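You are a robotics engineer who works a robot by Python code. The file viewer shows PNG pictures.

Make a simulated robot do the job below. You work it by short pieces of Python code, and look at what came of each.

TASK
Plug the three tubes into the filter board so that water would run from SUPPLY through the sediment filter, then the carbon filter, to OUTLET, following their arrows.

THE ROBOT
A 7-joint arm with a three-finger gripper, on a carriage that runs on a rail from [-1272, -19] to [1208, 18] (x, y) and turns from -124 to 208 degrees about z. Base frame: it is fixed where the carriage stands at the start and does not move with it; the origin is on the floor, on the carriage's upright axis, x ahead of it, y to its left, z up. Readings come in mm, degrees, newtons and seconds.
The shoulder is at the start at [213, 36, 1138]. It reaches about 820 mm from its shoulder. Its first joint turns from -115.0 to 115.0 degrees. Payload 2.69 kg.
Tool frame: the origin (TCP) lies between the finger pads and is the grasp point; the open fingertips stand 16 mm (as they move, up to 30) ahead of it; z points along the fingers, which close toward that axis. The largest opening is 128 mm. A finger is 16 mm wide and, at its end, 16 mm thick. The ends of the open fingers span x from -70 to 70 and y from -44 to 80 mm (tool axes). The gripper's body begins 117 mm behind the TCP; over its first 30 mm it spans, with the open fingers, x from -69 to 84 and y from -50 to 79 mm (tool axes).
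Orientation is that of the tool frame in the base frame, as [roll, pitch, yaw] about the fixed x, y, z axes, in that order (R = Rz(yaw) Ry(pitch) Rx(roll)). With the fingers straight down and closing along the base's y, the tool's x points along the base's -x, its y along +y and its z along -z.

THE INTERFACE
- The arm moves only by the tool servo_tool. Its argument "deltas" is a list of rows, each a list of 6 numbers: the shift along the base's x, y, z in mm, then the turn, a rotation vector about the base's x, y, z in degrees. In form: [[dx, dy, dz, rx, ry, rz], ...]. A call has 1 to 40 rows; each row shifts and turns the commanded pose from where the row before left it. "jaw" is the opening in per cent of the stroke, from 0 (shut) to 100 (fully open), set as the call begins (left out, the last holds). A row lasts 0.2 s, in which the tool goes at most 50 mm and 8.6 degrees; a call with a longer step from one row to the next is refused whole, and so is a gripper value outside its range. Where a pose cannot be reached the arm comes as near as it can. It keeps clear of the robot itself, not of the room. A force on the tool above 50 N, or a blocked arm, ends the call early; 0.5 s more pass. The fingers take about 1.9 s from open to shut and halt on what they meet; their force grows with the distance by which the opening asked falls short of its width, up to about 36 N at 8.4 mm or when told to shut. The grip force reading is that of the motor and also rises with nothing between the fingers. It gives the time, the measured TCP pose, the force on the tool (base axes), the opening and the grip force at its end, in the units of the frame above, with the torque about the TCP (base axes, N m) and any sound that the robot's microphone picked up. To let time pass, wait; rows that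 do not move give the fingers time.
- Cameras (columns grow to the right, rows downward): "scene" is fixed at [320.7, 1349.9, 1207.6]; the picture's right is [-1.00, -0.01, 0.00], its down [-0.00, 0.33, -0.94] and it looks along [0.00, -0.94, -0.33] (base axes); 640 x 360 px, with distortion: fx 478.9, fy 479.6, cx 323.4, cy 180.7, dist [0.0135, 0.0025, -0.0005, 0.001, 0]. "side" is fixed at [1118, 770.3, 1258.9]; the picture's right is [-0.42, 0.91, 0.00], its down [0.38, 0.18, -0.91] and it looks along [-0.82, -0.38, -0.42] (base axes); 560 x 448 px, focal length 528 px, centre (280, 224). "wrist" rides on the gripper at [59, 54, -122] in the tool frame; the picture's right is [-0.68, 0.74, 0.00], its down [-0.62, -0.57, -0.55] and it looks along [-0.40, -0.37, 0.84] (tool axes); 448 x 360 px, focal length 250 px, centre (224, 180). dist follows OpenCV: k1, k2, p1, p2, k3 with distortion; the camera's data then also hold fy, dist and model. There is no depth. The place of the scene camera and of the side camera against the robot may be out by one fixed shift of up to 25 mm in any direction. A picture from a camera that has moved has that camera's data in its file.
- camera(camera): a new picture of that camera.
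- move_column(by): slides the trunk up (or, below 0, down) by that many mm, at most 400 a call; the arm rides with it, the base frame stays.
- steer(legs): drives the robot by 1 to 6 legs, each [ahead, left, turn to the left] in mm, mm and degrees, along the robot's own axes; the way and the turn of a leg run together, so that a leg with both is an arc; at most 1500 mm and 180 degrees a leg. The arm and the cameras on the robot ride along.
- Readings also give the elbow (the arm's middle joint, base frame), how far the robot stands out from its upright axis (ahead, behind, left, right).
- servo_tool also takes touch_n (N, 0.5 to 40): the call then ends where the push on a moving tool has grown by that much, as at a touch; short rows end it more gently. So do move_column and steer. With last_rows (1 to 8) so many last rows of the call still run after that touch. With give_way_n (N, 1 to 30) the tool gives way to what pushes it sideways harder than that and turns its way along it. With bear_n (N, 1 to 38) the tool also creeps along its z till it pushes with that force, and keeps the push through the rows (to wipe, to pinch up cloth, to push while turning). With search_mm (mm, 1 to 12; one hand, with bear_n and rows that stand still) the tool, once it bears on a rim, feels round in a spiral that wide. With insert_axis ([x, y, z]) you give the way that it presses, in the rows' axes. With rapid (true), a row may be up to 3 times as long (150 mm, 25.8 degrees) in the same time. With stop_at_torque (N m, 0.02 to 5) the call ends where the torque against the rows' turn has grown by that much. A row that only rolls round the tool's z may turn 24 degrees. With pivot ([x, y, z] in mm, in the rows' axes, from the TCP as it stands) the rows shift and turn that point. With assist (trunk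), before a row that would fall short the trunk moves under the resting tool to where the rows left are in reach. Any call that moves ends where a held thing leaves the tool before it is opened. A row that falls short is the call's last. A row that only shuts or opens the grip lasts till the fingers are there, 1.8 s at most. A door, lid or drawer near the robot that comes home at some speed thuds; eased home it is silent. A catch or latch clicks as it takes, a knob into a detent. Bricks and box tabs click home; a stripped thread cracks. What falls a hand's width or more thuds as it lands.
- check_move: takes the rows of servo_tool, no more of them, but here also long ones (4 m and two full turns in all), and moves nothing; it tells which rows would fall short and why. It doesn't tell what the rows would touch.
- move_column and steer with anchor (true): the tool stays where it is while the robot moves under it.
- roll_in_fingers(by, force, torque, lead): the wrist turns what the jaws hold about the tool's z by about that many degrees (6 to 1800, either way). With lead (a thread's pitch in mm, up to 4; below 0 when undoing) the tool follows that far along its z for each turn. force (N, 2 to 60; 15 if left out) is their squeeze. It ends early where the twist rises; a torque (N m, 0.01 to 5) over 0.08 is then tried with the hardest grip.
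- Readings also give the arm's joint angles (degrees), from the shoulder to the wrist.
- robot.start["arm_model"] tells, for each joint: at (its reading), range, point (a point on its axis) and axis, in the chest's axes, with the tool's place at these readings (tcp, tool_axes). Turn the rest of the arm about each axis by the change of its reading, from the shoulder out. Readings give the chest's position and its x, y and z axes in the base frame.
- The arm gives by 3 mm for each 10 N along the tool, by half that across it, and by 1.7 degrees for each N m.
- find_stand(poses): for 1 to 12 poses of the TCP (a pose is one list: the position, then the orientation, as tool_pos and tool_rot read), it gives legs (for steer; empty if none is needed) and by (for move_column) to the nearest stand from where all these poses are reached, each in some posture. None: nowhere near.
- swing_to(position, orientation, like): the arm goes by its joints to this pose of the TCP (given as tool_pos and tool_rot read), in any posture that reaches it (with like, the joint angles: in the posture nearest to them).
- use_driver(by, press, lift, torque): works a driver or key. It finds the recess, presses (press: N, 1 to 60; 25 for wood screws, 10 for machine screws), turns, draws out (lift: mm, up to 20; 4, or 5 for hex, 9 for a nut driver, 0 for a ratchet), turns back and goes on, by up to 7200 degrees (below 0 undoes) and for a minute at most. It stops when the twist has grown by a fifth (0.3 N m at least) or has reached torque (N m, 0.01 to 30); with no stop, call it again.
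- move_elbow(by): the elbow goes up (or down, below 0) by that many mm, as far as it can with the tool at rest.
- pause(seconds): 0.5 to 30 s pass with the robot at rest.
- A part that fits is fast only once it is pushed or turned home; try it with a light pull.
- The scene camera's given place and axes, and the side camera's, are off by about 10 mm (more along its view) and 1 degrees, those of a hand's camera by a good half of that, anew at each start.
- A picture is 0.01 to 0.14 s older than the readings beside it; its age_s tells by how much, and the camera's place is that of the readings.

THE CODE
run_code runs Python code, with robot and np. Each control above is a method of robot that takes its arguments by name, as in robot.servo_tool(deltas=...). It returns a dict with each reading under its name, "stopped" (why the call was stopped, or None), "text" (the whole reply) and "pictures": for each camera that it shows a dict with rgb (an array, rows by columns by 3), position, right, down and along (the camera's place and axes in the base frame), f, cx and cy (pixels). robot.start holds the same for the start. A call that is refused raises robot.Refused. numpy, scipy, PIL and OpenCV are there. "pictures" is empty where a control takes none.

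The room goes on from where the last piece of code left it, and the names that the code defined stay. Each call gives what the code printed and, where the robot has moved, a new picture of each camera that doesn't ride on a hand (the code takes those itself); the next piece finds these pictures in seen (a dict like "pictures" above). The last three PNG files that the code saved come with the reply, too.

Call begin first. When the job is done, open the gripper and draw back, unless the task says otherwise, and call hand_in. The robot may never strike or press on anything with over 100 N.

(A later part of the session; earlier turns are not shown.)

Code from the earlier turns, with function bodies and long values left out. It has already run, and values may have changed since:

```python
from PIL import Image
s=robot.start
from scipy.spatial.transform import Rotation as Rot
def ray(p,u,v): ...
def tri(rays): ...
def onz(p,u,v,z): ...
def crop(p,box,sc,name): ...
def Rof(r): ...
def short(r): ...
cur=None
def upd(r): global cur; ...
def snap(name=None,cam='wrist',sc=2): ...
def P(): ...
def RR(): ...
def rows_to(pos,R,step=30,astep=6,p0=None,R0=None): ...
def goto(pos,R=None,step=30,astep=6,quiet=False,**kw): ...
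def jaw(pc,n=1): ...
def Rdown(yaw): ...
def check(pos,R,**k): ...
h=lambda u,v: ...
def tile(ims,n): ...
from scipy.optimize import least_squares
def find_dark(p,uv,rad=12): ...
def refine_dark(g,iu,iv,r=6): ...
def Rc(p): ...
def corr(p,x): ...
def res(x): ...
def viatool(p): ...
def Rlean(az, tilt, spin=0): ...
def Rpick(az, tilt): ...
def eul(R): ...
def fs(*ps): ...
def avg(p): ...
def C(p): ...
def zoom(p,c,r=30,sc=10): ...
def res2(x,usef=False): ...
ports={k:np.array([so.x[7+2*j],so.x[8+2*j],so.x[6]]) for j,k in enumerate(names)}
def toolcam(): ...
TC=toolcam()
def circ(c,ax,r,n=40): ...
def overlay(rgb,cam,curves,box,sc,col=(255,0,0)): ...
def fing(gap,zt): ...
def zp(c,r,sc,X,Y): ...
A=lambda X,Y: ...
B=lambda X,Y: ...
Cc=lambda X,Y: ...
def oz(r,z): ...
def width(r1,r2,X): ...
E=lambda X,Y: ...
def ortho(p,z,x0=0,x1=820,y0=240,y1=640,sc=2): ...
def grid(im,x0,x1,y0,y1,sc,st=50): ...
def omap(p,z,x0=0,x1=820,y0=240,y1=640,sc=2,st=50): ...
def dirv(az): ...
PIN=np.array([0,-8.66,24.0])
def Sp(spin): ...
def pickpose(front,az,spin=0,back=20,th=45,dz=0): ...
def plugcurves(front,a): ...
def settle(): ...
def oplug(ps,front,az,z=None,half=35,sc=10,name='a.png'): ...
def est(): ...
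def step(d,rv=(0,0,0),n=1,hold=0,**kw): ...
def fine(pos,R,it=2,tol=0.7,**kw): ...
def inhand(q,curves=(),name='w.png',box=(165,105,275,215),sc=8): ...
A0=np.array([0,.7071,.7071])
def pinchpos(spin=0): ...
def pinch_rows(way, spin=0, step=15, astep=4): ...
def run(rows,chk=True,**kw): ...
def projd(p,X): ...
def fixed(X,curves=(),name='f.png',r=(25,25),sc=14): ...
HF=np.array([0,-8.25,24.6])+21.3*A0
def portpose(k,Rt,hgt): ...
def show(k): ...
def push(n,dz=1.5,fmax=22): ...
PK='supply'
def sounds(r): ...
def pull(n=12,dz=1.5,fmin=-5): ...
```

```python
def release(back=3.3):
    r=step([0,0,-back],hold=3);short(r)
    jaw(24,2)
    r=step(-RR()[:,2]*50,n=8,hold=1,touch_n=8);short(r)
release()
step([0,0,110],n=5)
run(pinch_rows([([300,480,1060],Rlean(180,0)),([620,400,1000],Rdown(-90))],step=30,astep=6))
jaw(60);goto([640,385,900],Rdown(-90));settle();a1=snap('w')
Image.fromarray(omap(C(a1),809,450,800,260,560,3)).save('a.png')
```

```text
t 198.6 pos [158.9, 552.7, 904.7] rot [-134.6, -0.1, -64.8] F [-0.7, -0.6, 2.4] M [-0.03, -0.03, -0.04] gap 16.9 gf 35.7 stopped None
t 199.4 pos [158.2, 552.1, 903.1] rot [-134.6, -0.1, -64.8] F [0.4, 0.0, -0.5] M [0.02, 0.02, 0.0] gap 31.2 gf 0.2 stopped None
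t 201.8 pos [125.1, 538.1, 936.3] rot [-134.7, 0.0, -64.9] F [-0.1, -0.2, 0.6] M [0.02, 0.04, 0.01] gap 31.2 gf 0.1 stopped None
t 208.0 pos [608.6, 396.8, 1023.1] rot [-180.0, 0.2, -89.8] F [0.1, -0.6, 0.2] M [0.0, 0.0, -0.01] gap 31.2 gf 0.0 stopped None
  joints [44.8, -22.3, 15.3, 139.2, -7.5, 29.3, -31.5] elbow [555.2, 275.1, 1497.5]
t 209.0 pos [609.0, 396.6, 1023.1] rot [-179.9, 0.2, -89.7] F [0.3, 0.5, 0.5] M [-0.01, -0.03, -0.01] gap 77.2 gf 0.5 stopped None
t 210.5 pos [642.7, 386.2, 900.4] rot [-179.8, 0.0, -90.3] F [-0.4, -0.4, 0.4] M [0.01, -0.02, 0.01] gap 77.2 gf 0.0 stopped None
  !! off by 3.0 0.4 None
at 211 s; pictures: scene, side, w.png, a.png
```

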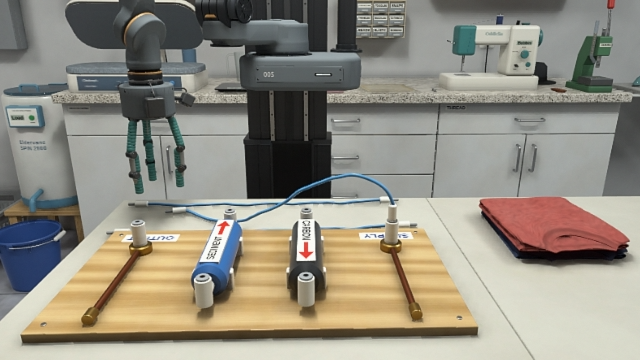

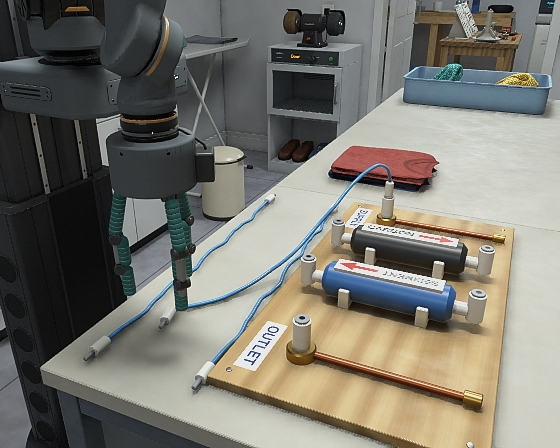

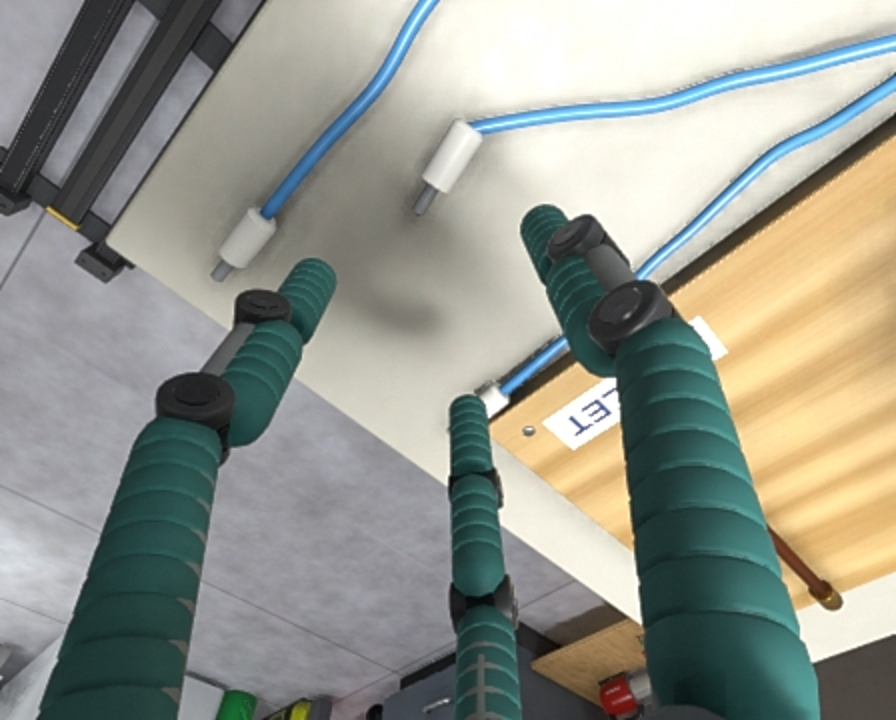

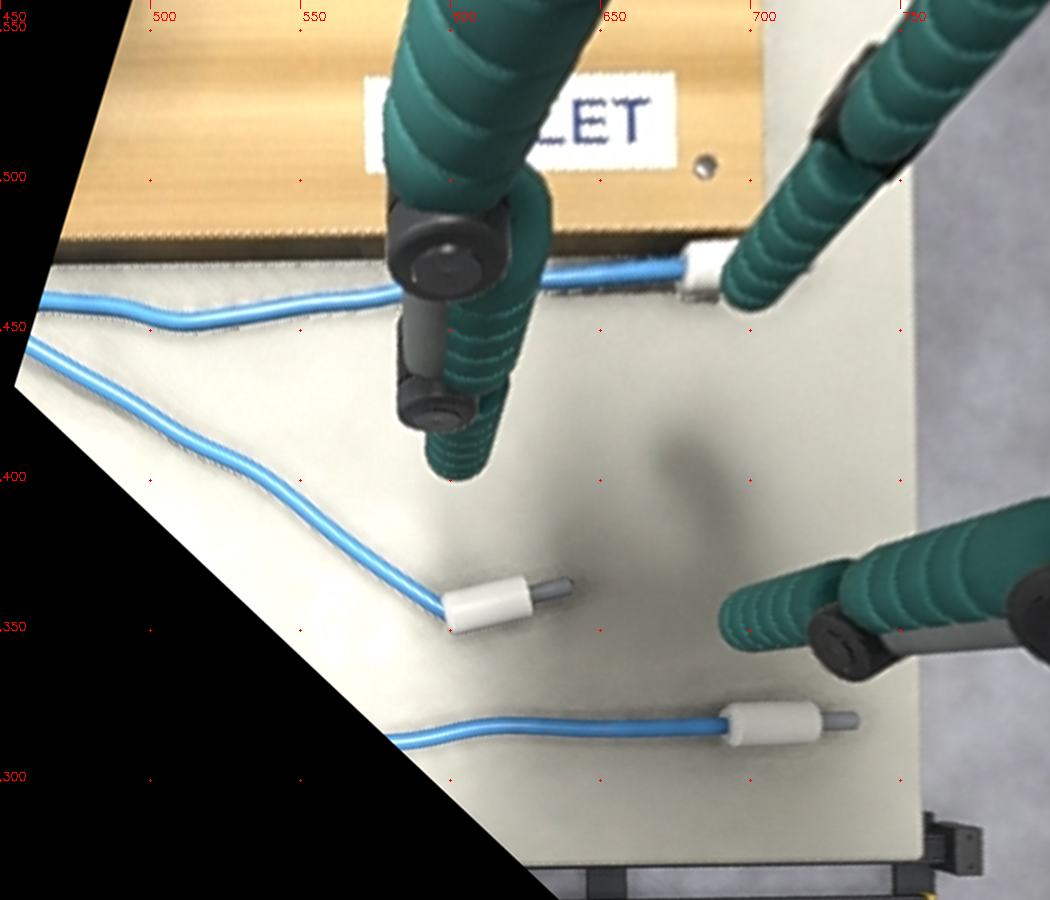

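```python
ZP=809.3
oplug([a1],[626,362],13)
AM=s['arm_model']
def FK(qs):
    Rt=np.eye(3);t=np.zeros(3);pts=[]
    for i in range(7):
        ax=np.array(AM['axis'][i]);ax=ax/np.linalg.norm(ax);pt=np.array(AM['point'][i]);pts.append(Rt@pt+t)
        Ri_=Rot.from_rotvec(ax*(qs[i]-AM['at'][i]),degrees=True).as_matrix()
        t=Rt@(pt-Ri_@pt)+t;Rt=Rt@Ri_
    return Rt@np.array(AM['tcp'])+t,Rt@np.array(AM['tool_axes']).T,pts
rng_=np.array(AM['range'])
def IK(pos,R,cx,cz,head=88.5,q0=None):
    Rb=Rot.from_euler('z',head,degrees=True).as_matrix();o=np.array([cx,cx*0.0149,cz])
    pl=Rb.T@(np.array(pos)-o);Rl=Rb.T@R
    mid=np.array([0,0,55,85,0,60,0]);w=np.array([1/112,1/100,1/86,1/70,1/164,1/164,1/172])
    def f(q):
        a,b,_=FK(q);return np.r_[a-pl,3*Rot.from_matrix(b@Rl.T).as_rotvec(degrees=True),(q-mid)*w*2]
    so=least_squares(f,mid+1. if q0 is None else q0,bounds=(rng_[:,0],rng_[:,1]))
    return so.x,np.abs(f(so.x)[:6]).max()
cz=cur['chest position'][2];print(cz)
pp,Rp=pickpose([626,362],13,120)
Ri=Rlean(-35,45)@Sp(120);pi_=ports['sed_far']+[0,0,40]
for cx in (550,650,750,850):
    print(cx,IK(pp,Rp,cx,cz),IK(pi_,Ri,cx,cz))
print(fs((pp,Rp),(pi_,Ri),(pi_+[0,0,60],Ri)))
```

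```text
1223.1
550 (array([ 20.38, -86.87,  75.98, 126.97, -70.22,  34.47,  50.14]), np.float64(0.02493890959307276)) (array([  -1.32,   10.34,   68.48,   82.08,   69.48,   47.19, -118.82]), np.float64(0.023399730256737993))
650 (array([ -4.81, -67.34,  74.96, 121.56, -55.04,  37.16,  37.11]), np.float64(0.0184650056853446)) (array([ -11.75,   11.08,   67.69,   84.41,   81.18,   41.62, -119.34]), np.float64(0.029035862513787168))
750 (array([-26.01, -46.69,  74.57, 110.77, -47.3 ,  47.16,  22.02]), np.float64(0.009951004150745471)) (array([ -19.12,    7.64,   68.98,   80.61,   89.27,   35.22, -113.9 ]), np.float64(0.03334051628212291))
850 (array([-42.04, -30.58,  77.17,  91.96, -44.62,  63.8 ,   5.68]), np.float64(0.004317901705688043)) (array([-19.26,  -4.69,  73.14,  69.08,  89.04,  26.03, -96.99]), np.float64(0.03766766684489961))
legs: [[6.0, -163.9, 0.0], [0.0, 0.0, 30.0]]
by: 0.0
at 211 s; pictures: scene, side, a.png
```

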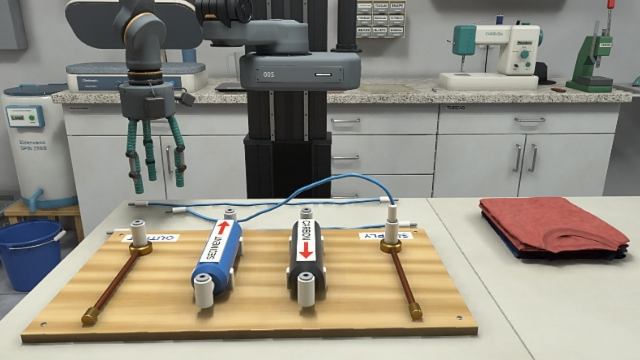

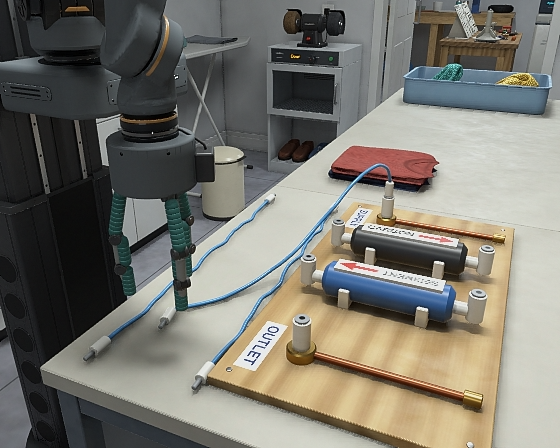

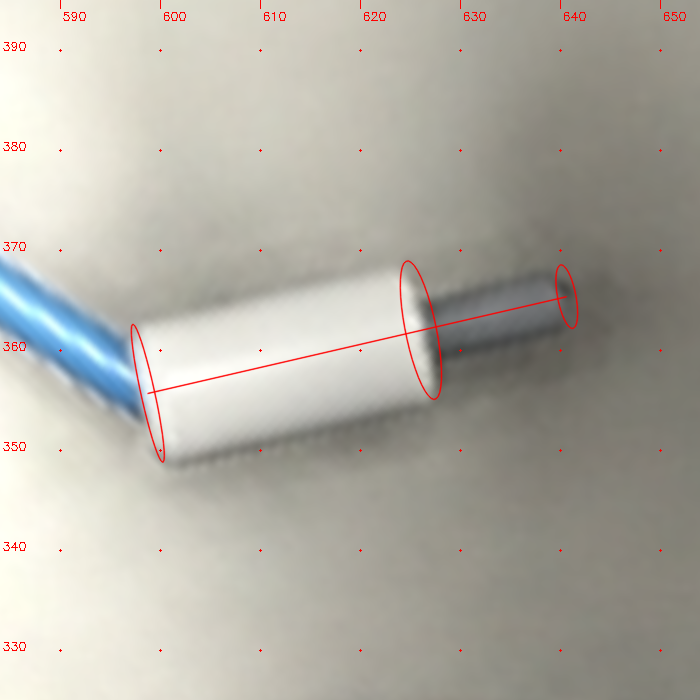

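```python
goto([600,420,1000],quiet=True);jaw(22)
def slide(x,anchor=True):
    cx,cy,hd=cur['robot x, y, heading'];d=np.array([x-cx,(x-cx)*0.0149]);a=np.radians(hd)
    r=upd(robot.steer(legs=[[float(d@[np.cos(a),np.sin(a)]),float(d@[-np.sin(a),np.cos(a)]),0]],anchor=anchor));short(r);print(r['robot x, y, heading'],r['joint angles'])
slide(720)
pp,Rp=pickpose([626,361.7],12.5,120,back=19.5)
c=pp+Rp@Sp(120).T@PIN
r=run(pinch_rows([(c+[0,0,120],Rp),(c+[0,0,40],Rp)],spin=120,step=25,astep=5))
settle();a2=snap('w');oplug([a2],[626,361.7],12.5)
```

```text
!! off by 2.7 0.1 None
t 213.1 pos [597.6, 419.7, 999.0] rot [-179.7, -0.1, -90.3] F [0.2, 0.0, -0.5] M [0.01, 0.0, 0.0] gap 28.3 gf 0.2 stopped None
t 220.2 pos [600.3, 418.7, 998.5] rot [-180.0, -0.1, -90.1] F [-0.4, 0.0, -0.3] M [-0.01, 0.0, 0.01] gap 28.3 gf 0.1 stopped None
[720.4, 6.9, 88.5] [4.4, -41.0, 19.6, 141.7, -5.6, 21.7, 30.1]
t 224.9 pos [596.9, 356.3, 873.8] rot [-153.2, -37.9, -26.8] F [0.1, 0.4, 0.1] M [0.02, 0.0, 0.03] gap 28.3 gf 0.0 stopped None
  joints [-19.5, -52.4, 67.3, 119.8, -48.1, 45.7, 24.0] elbow [410.2, 314.4, 1308.4]
at 225 s; pictures: scene, side, w.png, a.png
```

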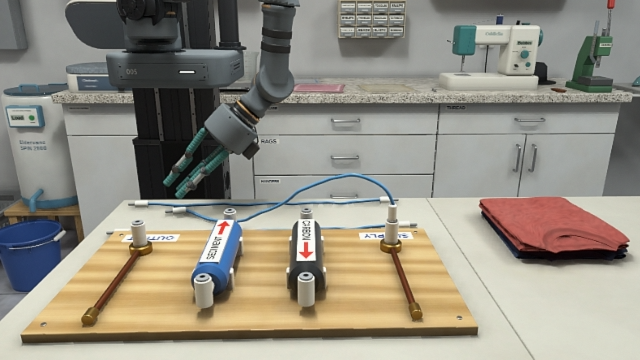

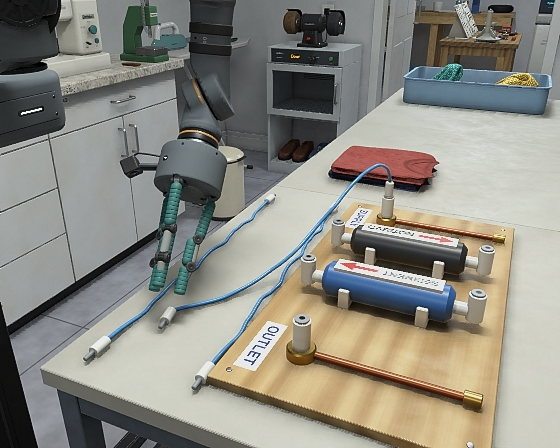

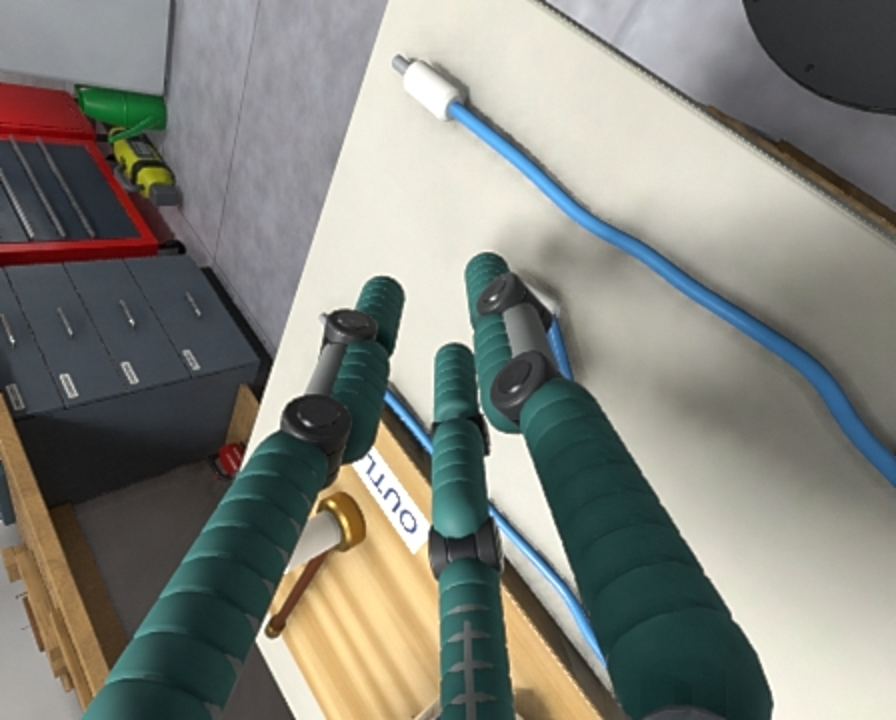

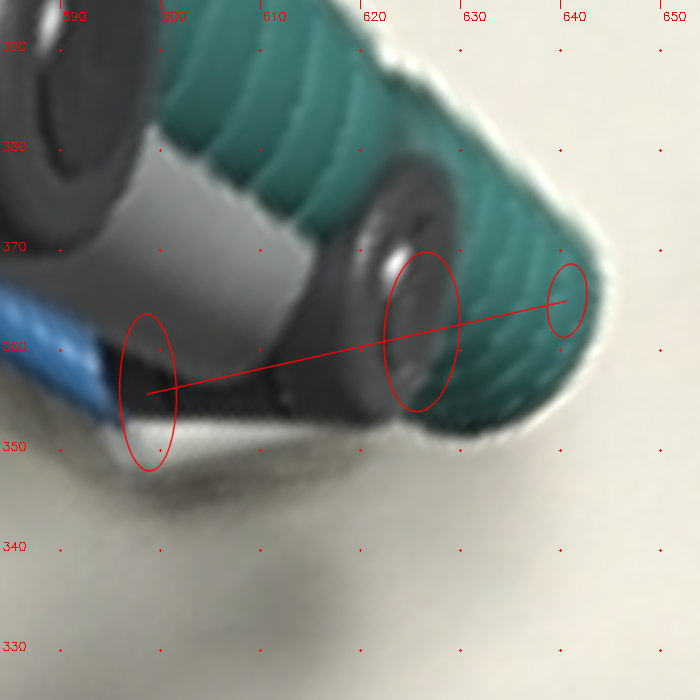

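```python
def nominal(spin,back=20.5): 
    Sg=Sp(spin).T;return Sg@(np.array([0,-8.25,24.6])+back*A0),Sg@A0
jaw(21)
q=fine(pp+[0,0,13],Rp,it=3)
oplug([q],[626,361.7],12.5)
r=step([0,0,-18],n=18,touch_n=3);short(r)
settle();pe,Re,q=est();print(pe-pp)
HF,HA=nominal(120,19.5)
inhand(q,plugcurves(HF,HA))
fixed(c,r=(35,30),sc=10)
```

```text
t 226.2 pos [596.8, 356.3, 874.0] rot [-153.4, -37.7, -26.6] F [0.0, 0.6, 0.1] M [0.01, 0.0, 0.02] gap 26.7 gf 0.0 stopped None
fine err [-0.03 -0.41 -0.28] [-0.02  0.05  0.07] F [-1.1, -1.0, 0.9] None
t 232.0 pos [597.6, 354.3, 834.2] rot [-153.5, -37.7, -26.8] F [0.3, 0.4, 0.7] M [0.04, 0.02, 0.01] gap 26.7 gf 0.1 stopped stopped in row 14: the force on the tool changed by as much as was asked; the commanded pose now lies on the row's line, as far along as the tool got
[ 1.39 -0.68  1.22]
at 232 s; pictures: scene, side, a.png, w.png, f.png
```

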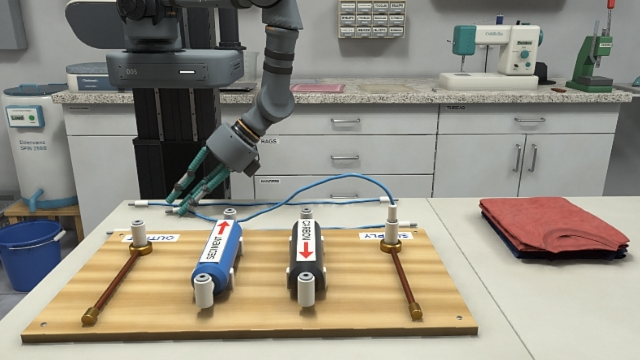

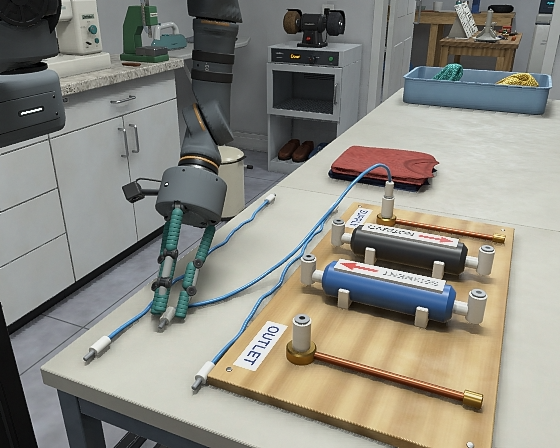

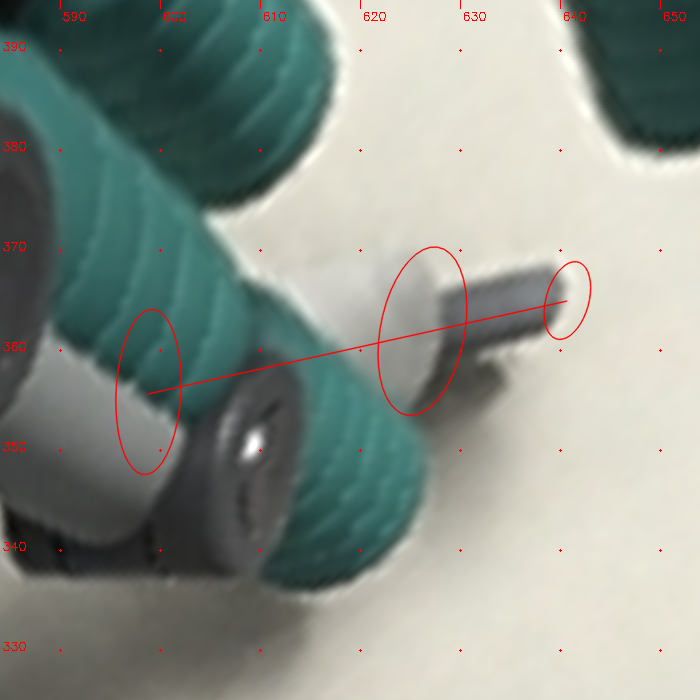

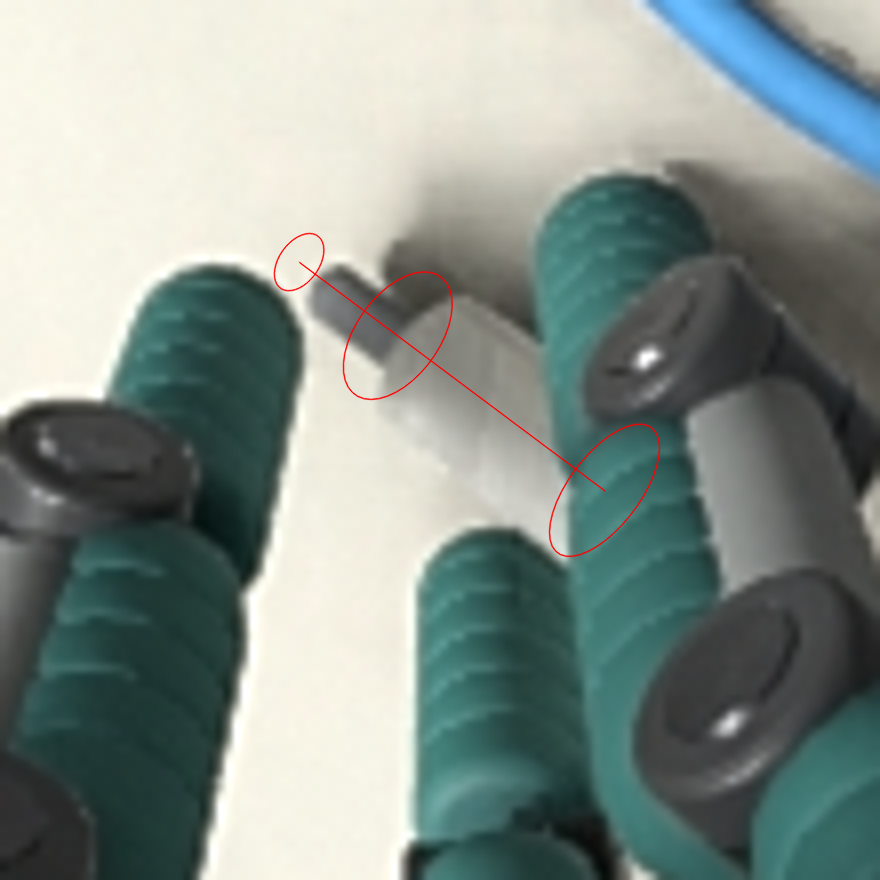

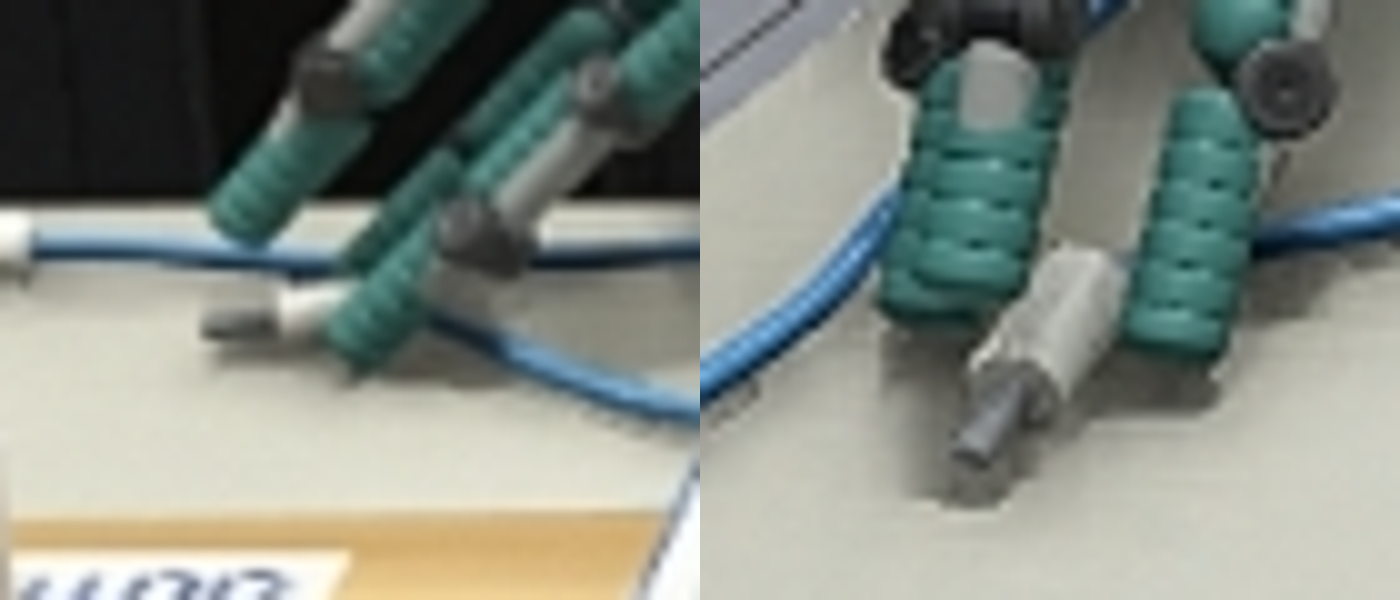

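```python
def zpx(X,Y,box=(165,105),sc=8): return (box[0]+(X+0.5)/sc-0.5,box[1]+(Y+0.5)/sc-0.5)
tp=onz(C(q),*zpx(329,286),ZP);print('tip',tp,'front',tp-14.5*dirv(12.5))
p2,_=pickpose(tp-14.5*dirv(12.5),12.5,120,back=19.5);d=p2-pe;print(d)
step([0,0,2],hold=1);step([d[0],d[1],0],n=2,hold=2)
def grab():
    jaw(17.5,2)
    r=step([0,0,-6],n=12,touch_n=3);short(r)
    r=step([0,0,-0.9],hold=3);short(r)
    r=jaw(12,4);r=jaw(0,2)
q=snap();inhand(q,plugcurves(HF,HA),name='a.png')
```

```text
tip [638.85 364.37 809.3 ] front [624.7  361.24 809.3 ]
[-2.69  0.22 -1.22]
at 234 s; pictures: scene, side, a.png
```

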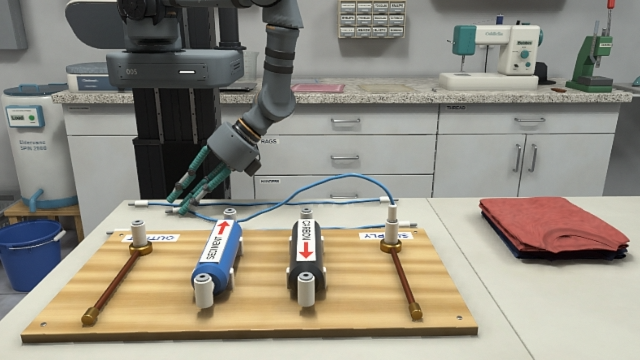

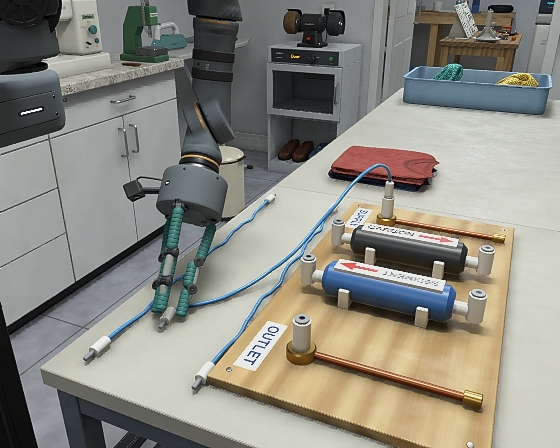

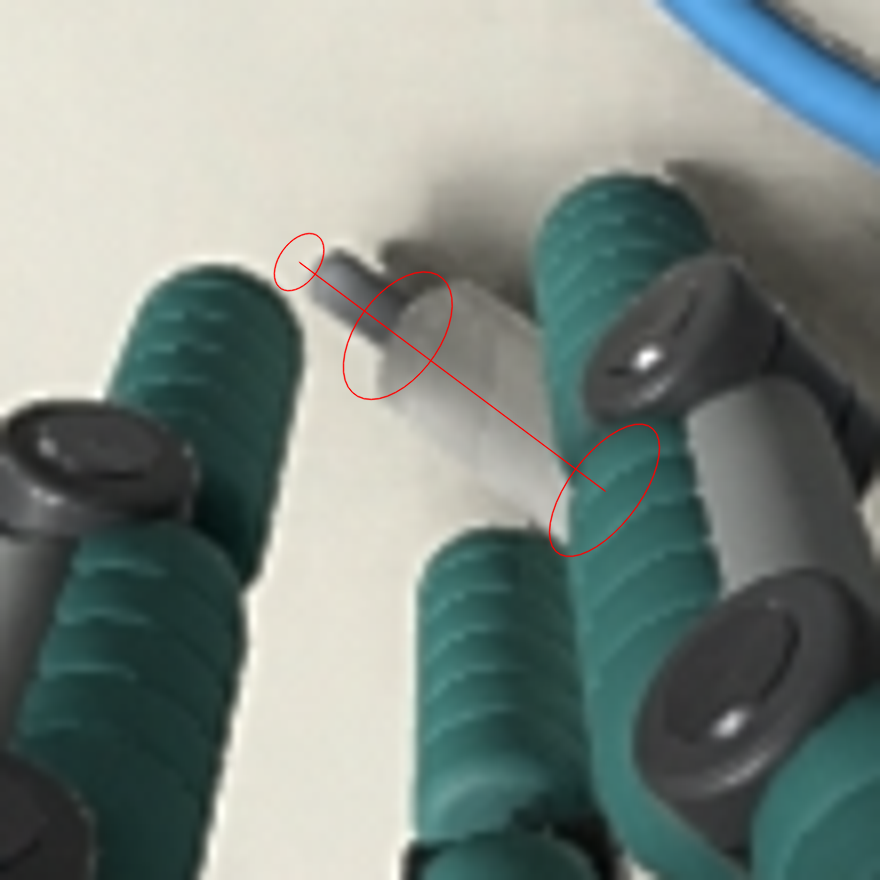

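```python
pe,Re,q=est()
tp=onz(C(q),*zpx(330,270),ZP);p2,_=pickpose(tp-14.5*dirv(12.5),12.5,120,back=19.5);d=p2-pe;print(tp,pe,d)
step([d[0],d[1],0],n=2,hold=2)
q0=snap()
grab()
pe,Re,q=est();print(pe)
Image.fromarray(np.hstack([overlay(x['rgb'],TC,plugcurves(HF,HA),(165,105,275,215),8) for x in (q0,q)])).save('w.png')
```

```text
[638.64 364.13 809.3 ] [595.42 354.25 835.45] [-0.57  0.17 -3.06]
t 235.6 pos [593.5, 354.3, 835.7] rot [-153.5, -37.7, -26.8] F [0.0, -1.4, 0.1] M [-0.02, 0.01, 0.01] gap 22.2 gf 0.1 stopped None
t 238.2 pos [593.7, 355.5, 833.2] rot [-153.4, -37.7, -26.8] F [0.1, 0.6, 0.4] M [0.06, 0.04, -0.02] gap 22.2 gf 0.1 stopped stopped in row 10: the force on the tool changed by as much as was asked; the commanded pose now lies on the row's line, as far along as the tool got
t 239.0 pos [593.7, 355.4, 833.1] rot [-153.3, -37.8, -26.8] F [0.1, 0.8, 3.1] M [0.0, -0.02, 0.03] gap 22.2 gf 0.2 stopped None
t 240.4 pos [593.7, 354.2, 832.3] rot [-153.3, -37.8, -26.8] F [0.4, 0.7, 0.2] M [0.01, -0.01, 0.05] gap 19.1 gf 11.3 stopped None
t 241.2 pos [593.7, 354.2, 832.2] rot [-153.3, -37.8, -26.8] F [-0.8, 1.0, 0.2] M [-0.02, 0.04, 0.02] gap 19.1 gf 35.7 stopped None
[593.44 353.95 831.61]
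at 241 s; pictures: scene, side, w.png
```

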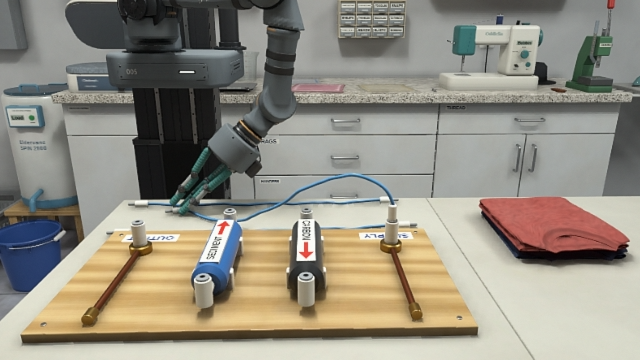

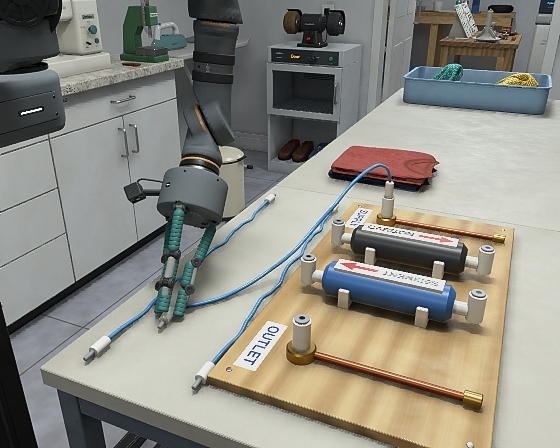

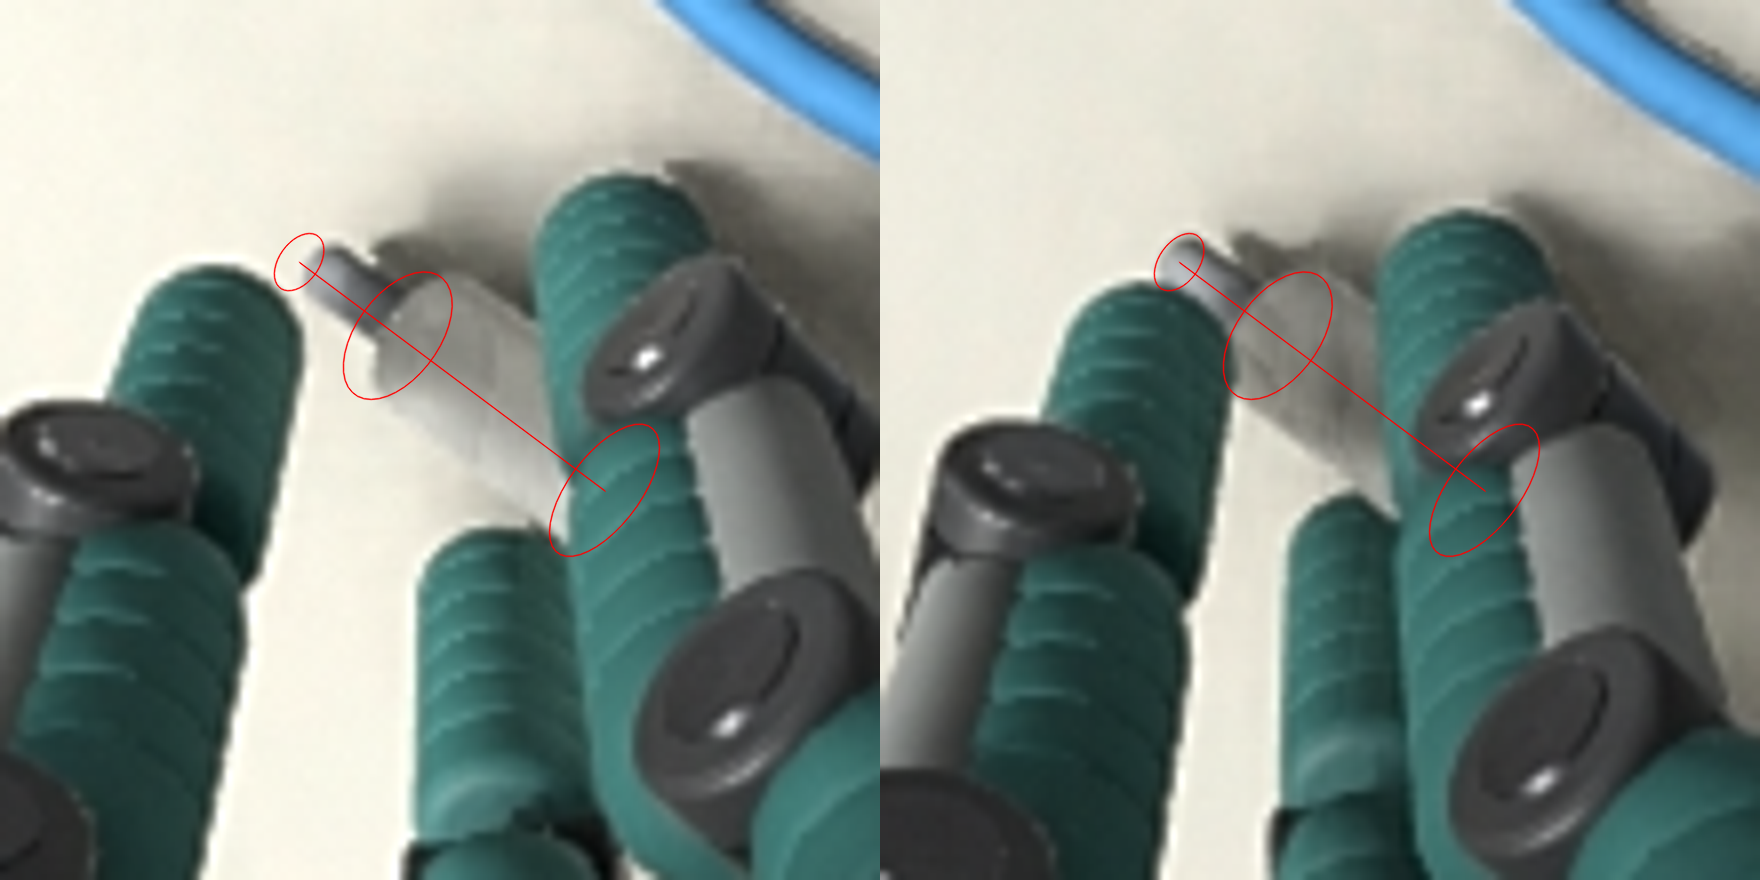

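```python
r=step([0,0,0],n=6);short(r)
r=step([0,0,15],n=5,hold=2);short(r);q1=snap()
c=pinchpos(120)
r=run(pinch_rows([([570,400,930],Rp),([520,480,990],Rlean(0,0)@Sp(120))],spin=120))
q=snap()
Image.fromarray(np.hstack([overlay(x['rgb'],TC,plugcurves(HF,HA),(165,105,275,215),7) for x in (q1,q)])).save('w.png')
```

```text
t 242.5 pos [593.7, 354.2, 832.2] rot [-153.3, -37.8, -26.8] F [0.1, 0.4, 0.7] M [0.02, 0.0, -0.01] gap 19.1 gf 36.2 stopped None
t 244.0 pos [594.2, 354.2, 846.5] rot [-153.3, -37.8, -26.8] F [-0.3, 0.1, 0.2] M [0.0, 0.01, -0.02] gap 19.1 gf 35.8 stopped None
t 248.8 pos [527.0, 480.8, 1012.3] rot [180.0, 0.2, -30.1] F [0.3, 0.0, -0.5] M [-0.02, 0.02, -0.01] gap 19.1 gf 35.6 stopped None
  joints [-2.0, -36.0, 26.6, 120.6, -9.3, 37.9, -33.2] elbow [623.3, 355.7, 1471.7]
at 249 s; pictures: scene, side, w.png
```

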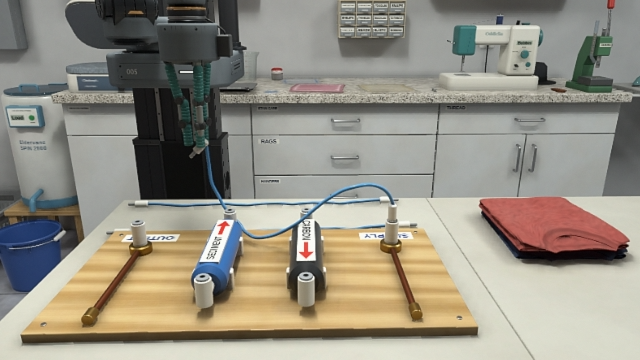

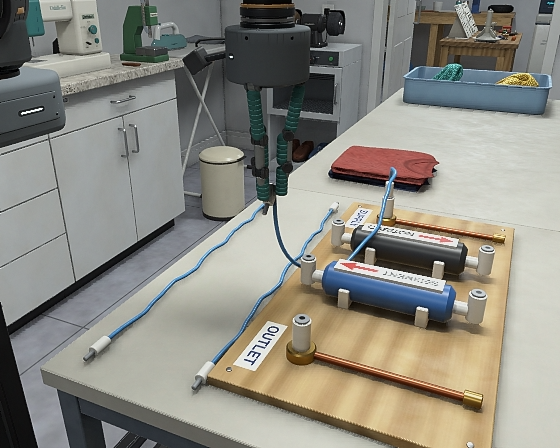

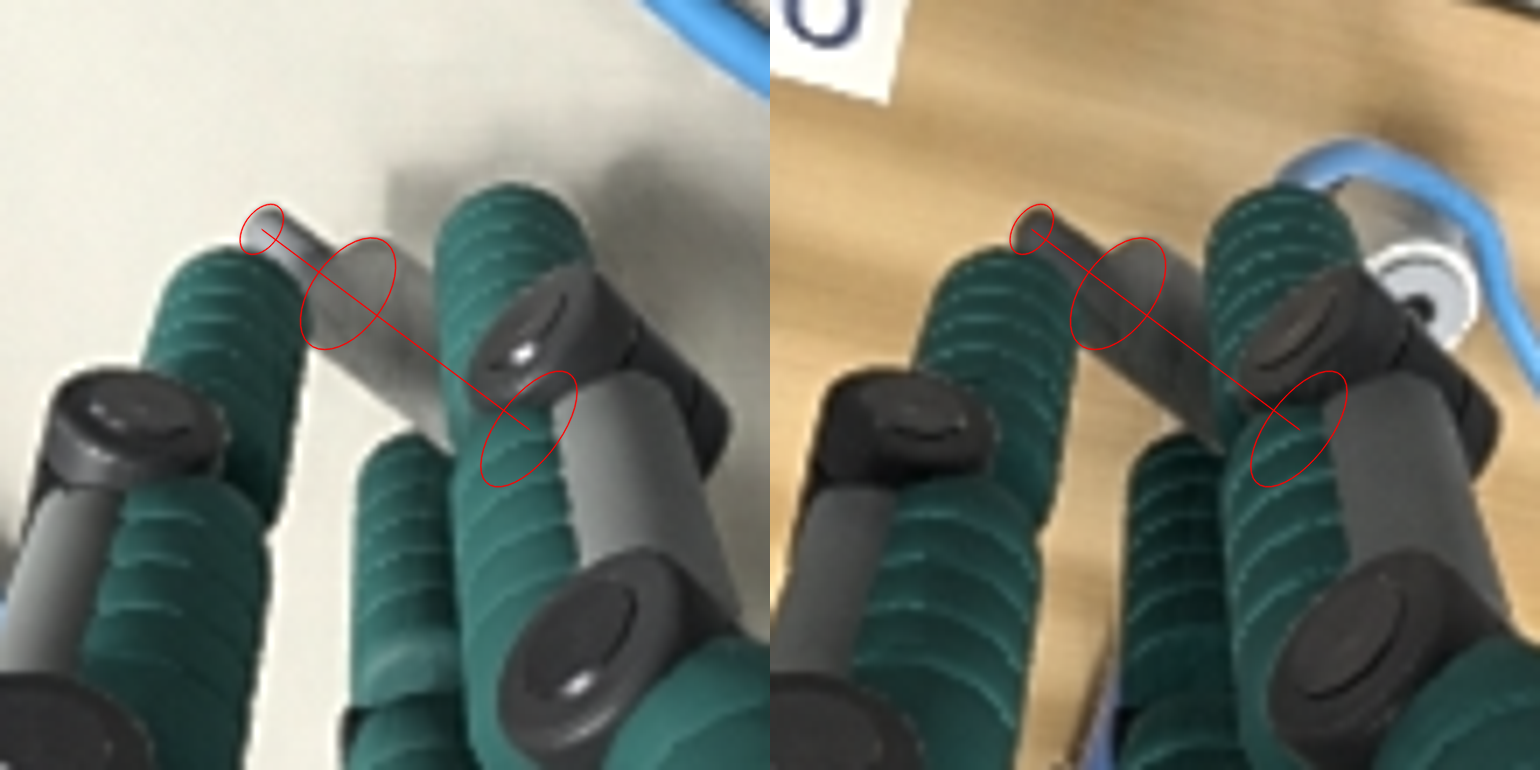

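```python
r=run(pinch_rows([([560,490,1080],Rlean(-10,10)@Sp(120)),([580,540,1110],Rlean(-20,25)@Sp(120))],spin=120))
```

```text
t 251.6 pos [598.5, 533.8, 1130.9] rot [166.7, 21.3, -52.6] F [0.3, -0.3, 0.2] M [-0.03, -0.02, -0.02] gap 19.1 gf 35.7 stopped None
  joints [19.4, -34.1, 9.6, 119.9, 20.1, 47.8, -62.0] elbow [760.0, 298.8, 1506.6]
at 252 s; pictures: scene, side
```

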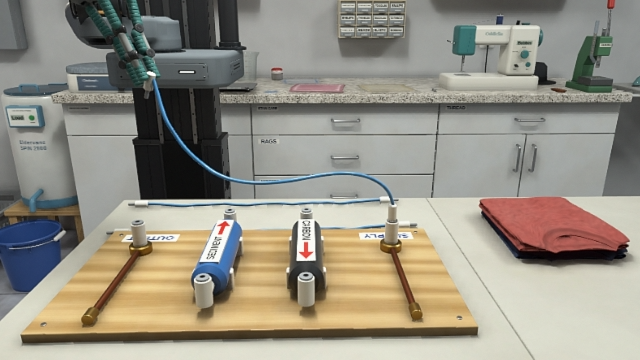

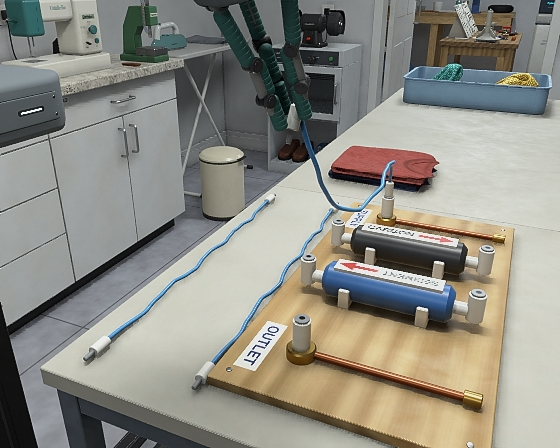

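```python
Ri=Rlean(-35,45)@Sp(120)
r=run(pinch_rows([([560,670,1060],Ri),([510,700,975],Ri)],spin=120));q=snap('w')
```

```text
t 255.4 pos [528.3, 687.1, 984.5] rot [153.7, 38.0, -74.0] F [0.0, 0.2, -1.1] M [-0.02, 0.01, 0.01] gap 19.1 gf 35.8 stopped None
  joints [31.0, -49.4, 52.8, 100.3, 104.4, 32.4, -122.6] elbow [732.5, 441.2, 1374.7]
at 255 s; pictures: scene, side, w.png
```

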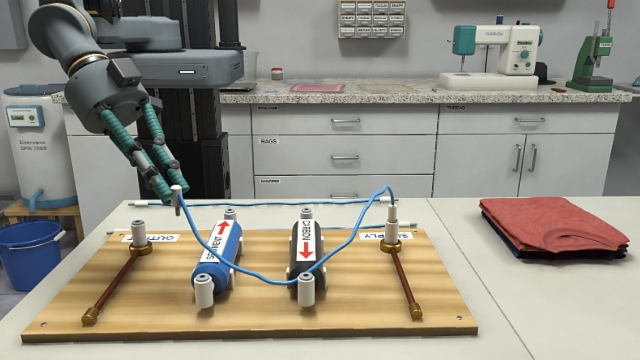

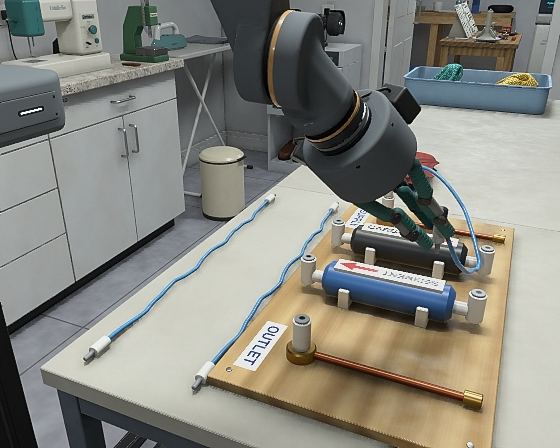

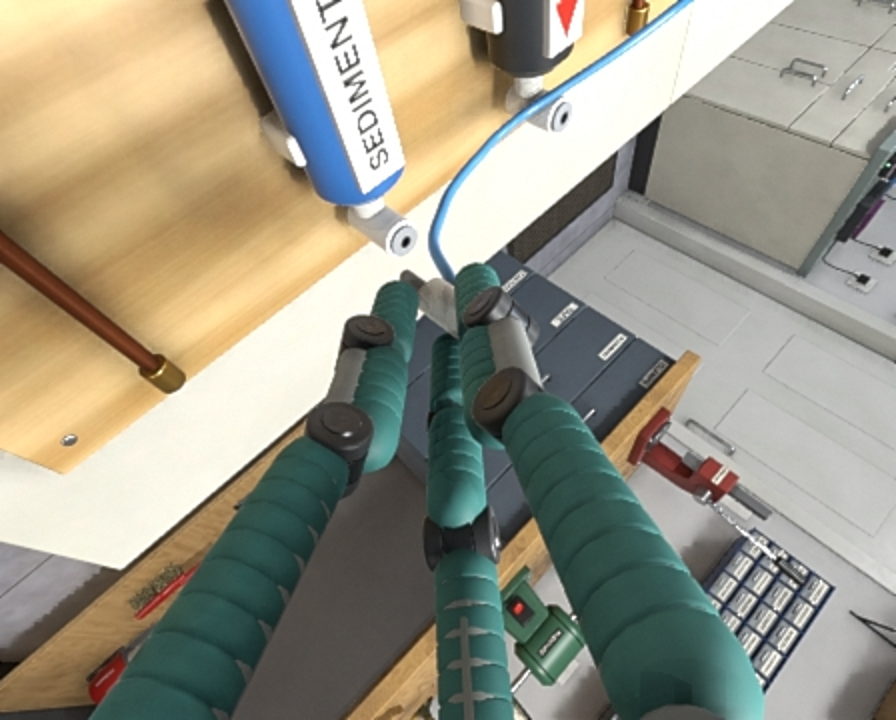

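```python
r=run(pinch_rows([([550,680,1070],Ri),([590,600,1080],Ri),([600,570,1040],Ri)],spin=120))
b1=snap(cam='scene');b2=snap(cam='side')
r=run(pinch_rows([([590,570,980],Ri)],spin=120))
Image.fromarray(np.hstack([b1['rgb'],b2['rgb'][:360]])).save('a.png')
```

```text
t 259.5 pos [621.0, 556.3, 1051.1] rot [153.6, 37.7, -74.0] F [-1.0, -0.9, 0.6] M [0.02, 0.03, 0.02] gap 19.1 gf 35.6 stopped None
  joints [47.6, -60.9, 29.7, 133.0, 110.3, 39.3, -138.9] elbow [802.3, 340.2, 1459.7]
t 260.9 pos [609.0, 556.6, 990.9] rot [153.6, 37.6, -74.1] F [0.0, 0.1, 0.5] M [0.02, 0.0, 0.02] gap 19.1 gf 35.4 stopped None
  joints [48.4, -64.3, 43.1, 130.9, 123.1, 47.1, -156.4] elbow [783.9, 387.6, 1415.3]
at 261 s; pictures: scene, side, a.png
```

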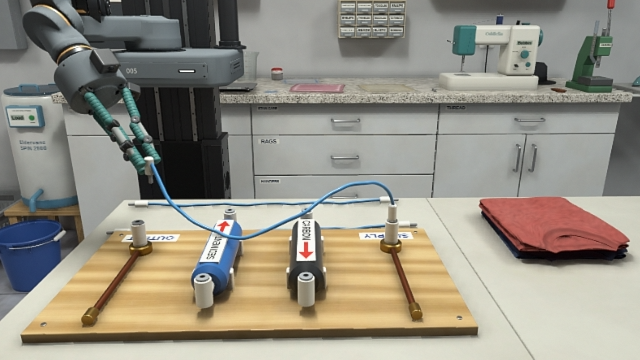

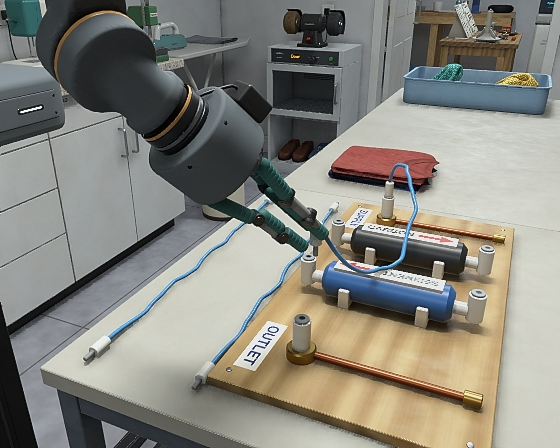

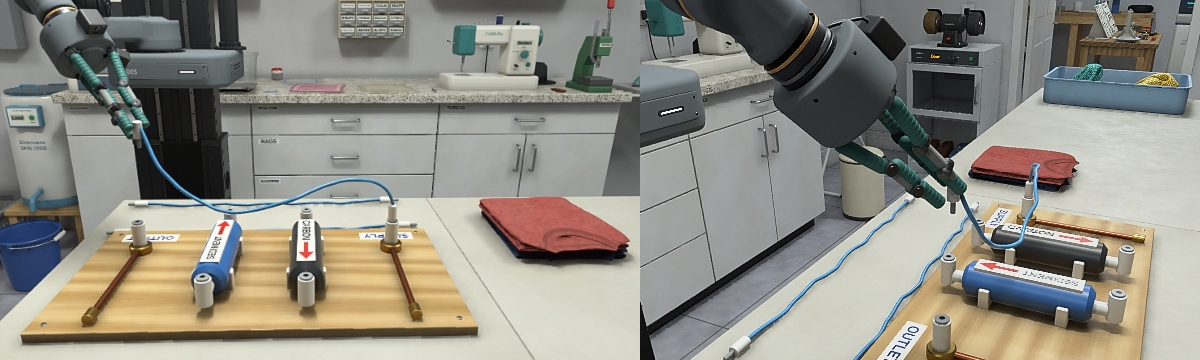

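```python
r=run(pinch_rows([([575,610,935],Ri),([545,690,930],Ri)],spin=120,step=10))
b1=snap(cam='scene');b2=snap(cam='side')
r=run(pinch_rows([([500,745,930],Ri),(ports['sed_far']+[0,0,55],Ri)],spin=120,step=10))
Image.fromarray(np.hstack([b1['rgb'],b2['rgb'][:360]])).save('a.png')
PK='sed_far';show(PK)
```

```text
t 264.6 pos [562.9, 677.5, 939.6] rot [152.9, 37.7, -74.8] F [0.4, -0.3, 0.8] M [-0.01, 0.02, 0.02] gap 19.1 gf 36.2 stopped None
  joints [32.5, -46.6, 59.4, 102.1, 110.0, 38.7, -136.7] elbow [748.3, 457.9, 1344.3]
t 267.3 pos [486.4, 742.5, 939.2] rot [153.8, 38.0, -74.1] F [1.7, -1.6, -0.6] M [-0.03, -0.05, 0.05] gap 19.1 gf 35.4 stopped None
  joints [15.8, -33.4, 65.4, 83.6, 96.7, 31.0, -113.6] elbow [689.2, 484.1, 1320.0]
front rel. port [-0.1   0.31 35.94] tip [-0.05  0.39 20.94]
at 267 s; pictures: scene, side, a.png, w.png, f.png
```

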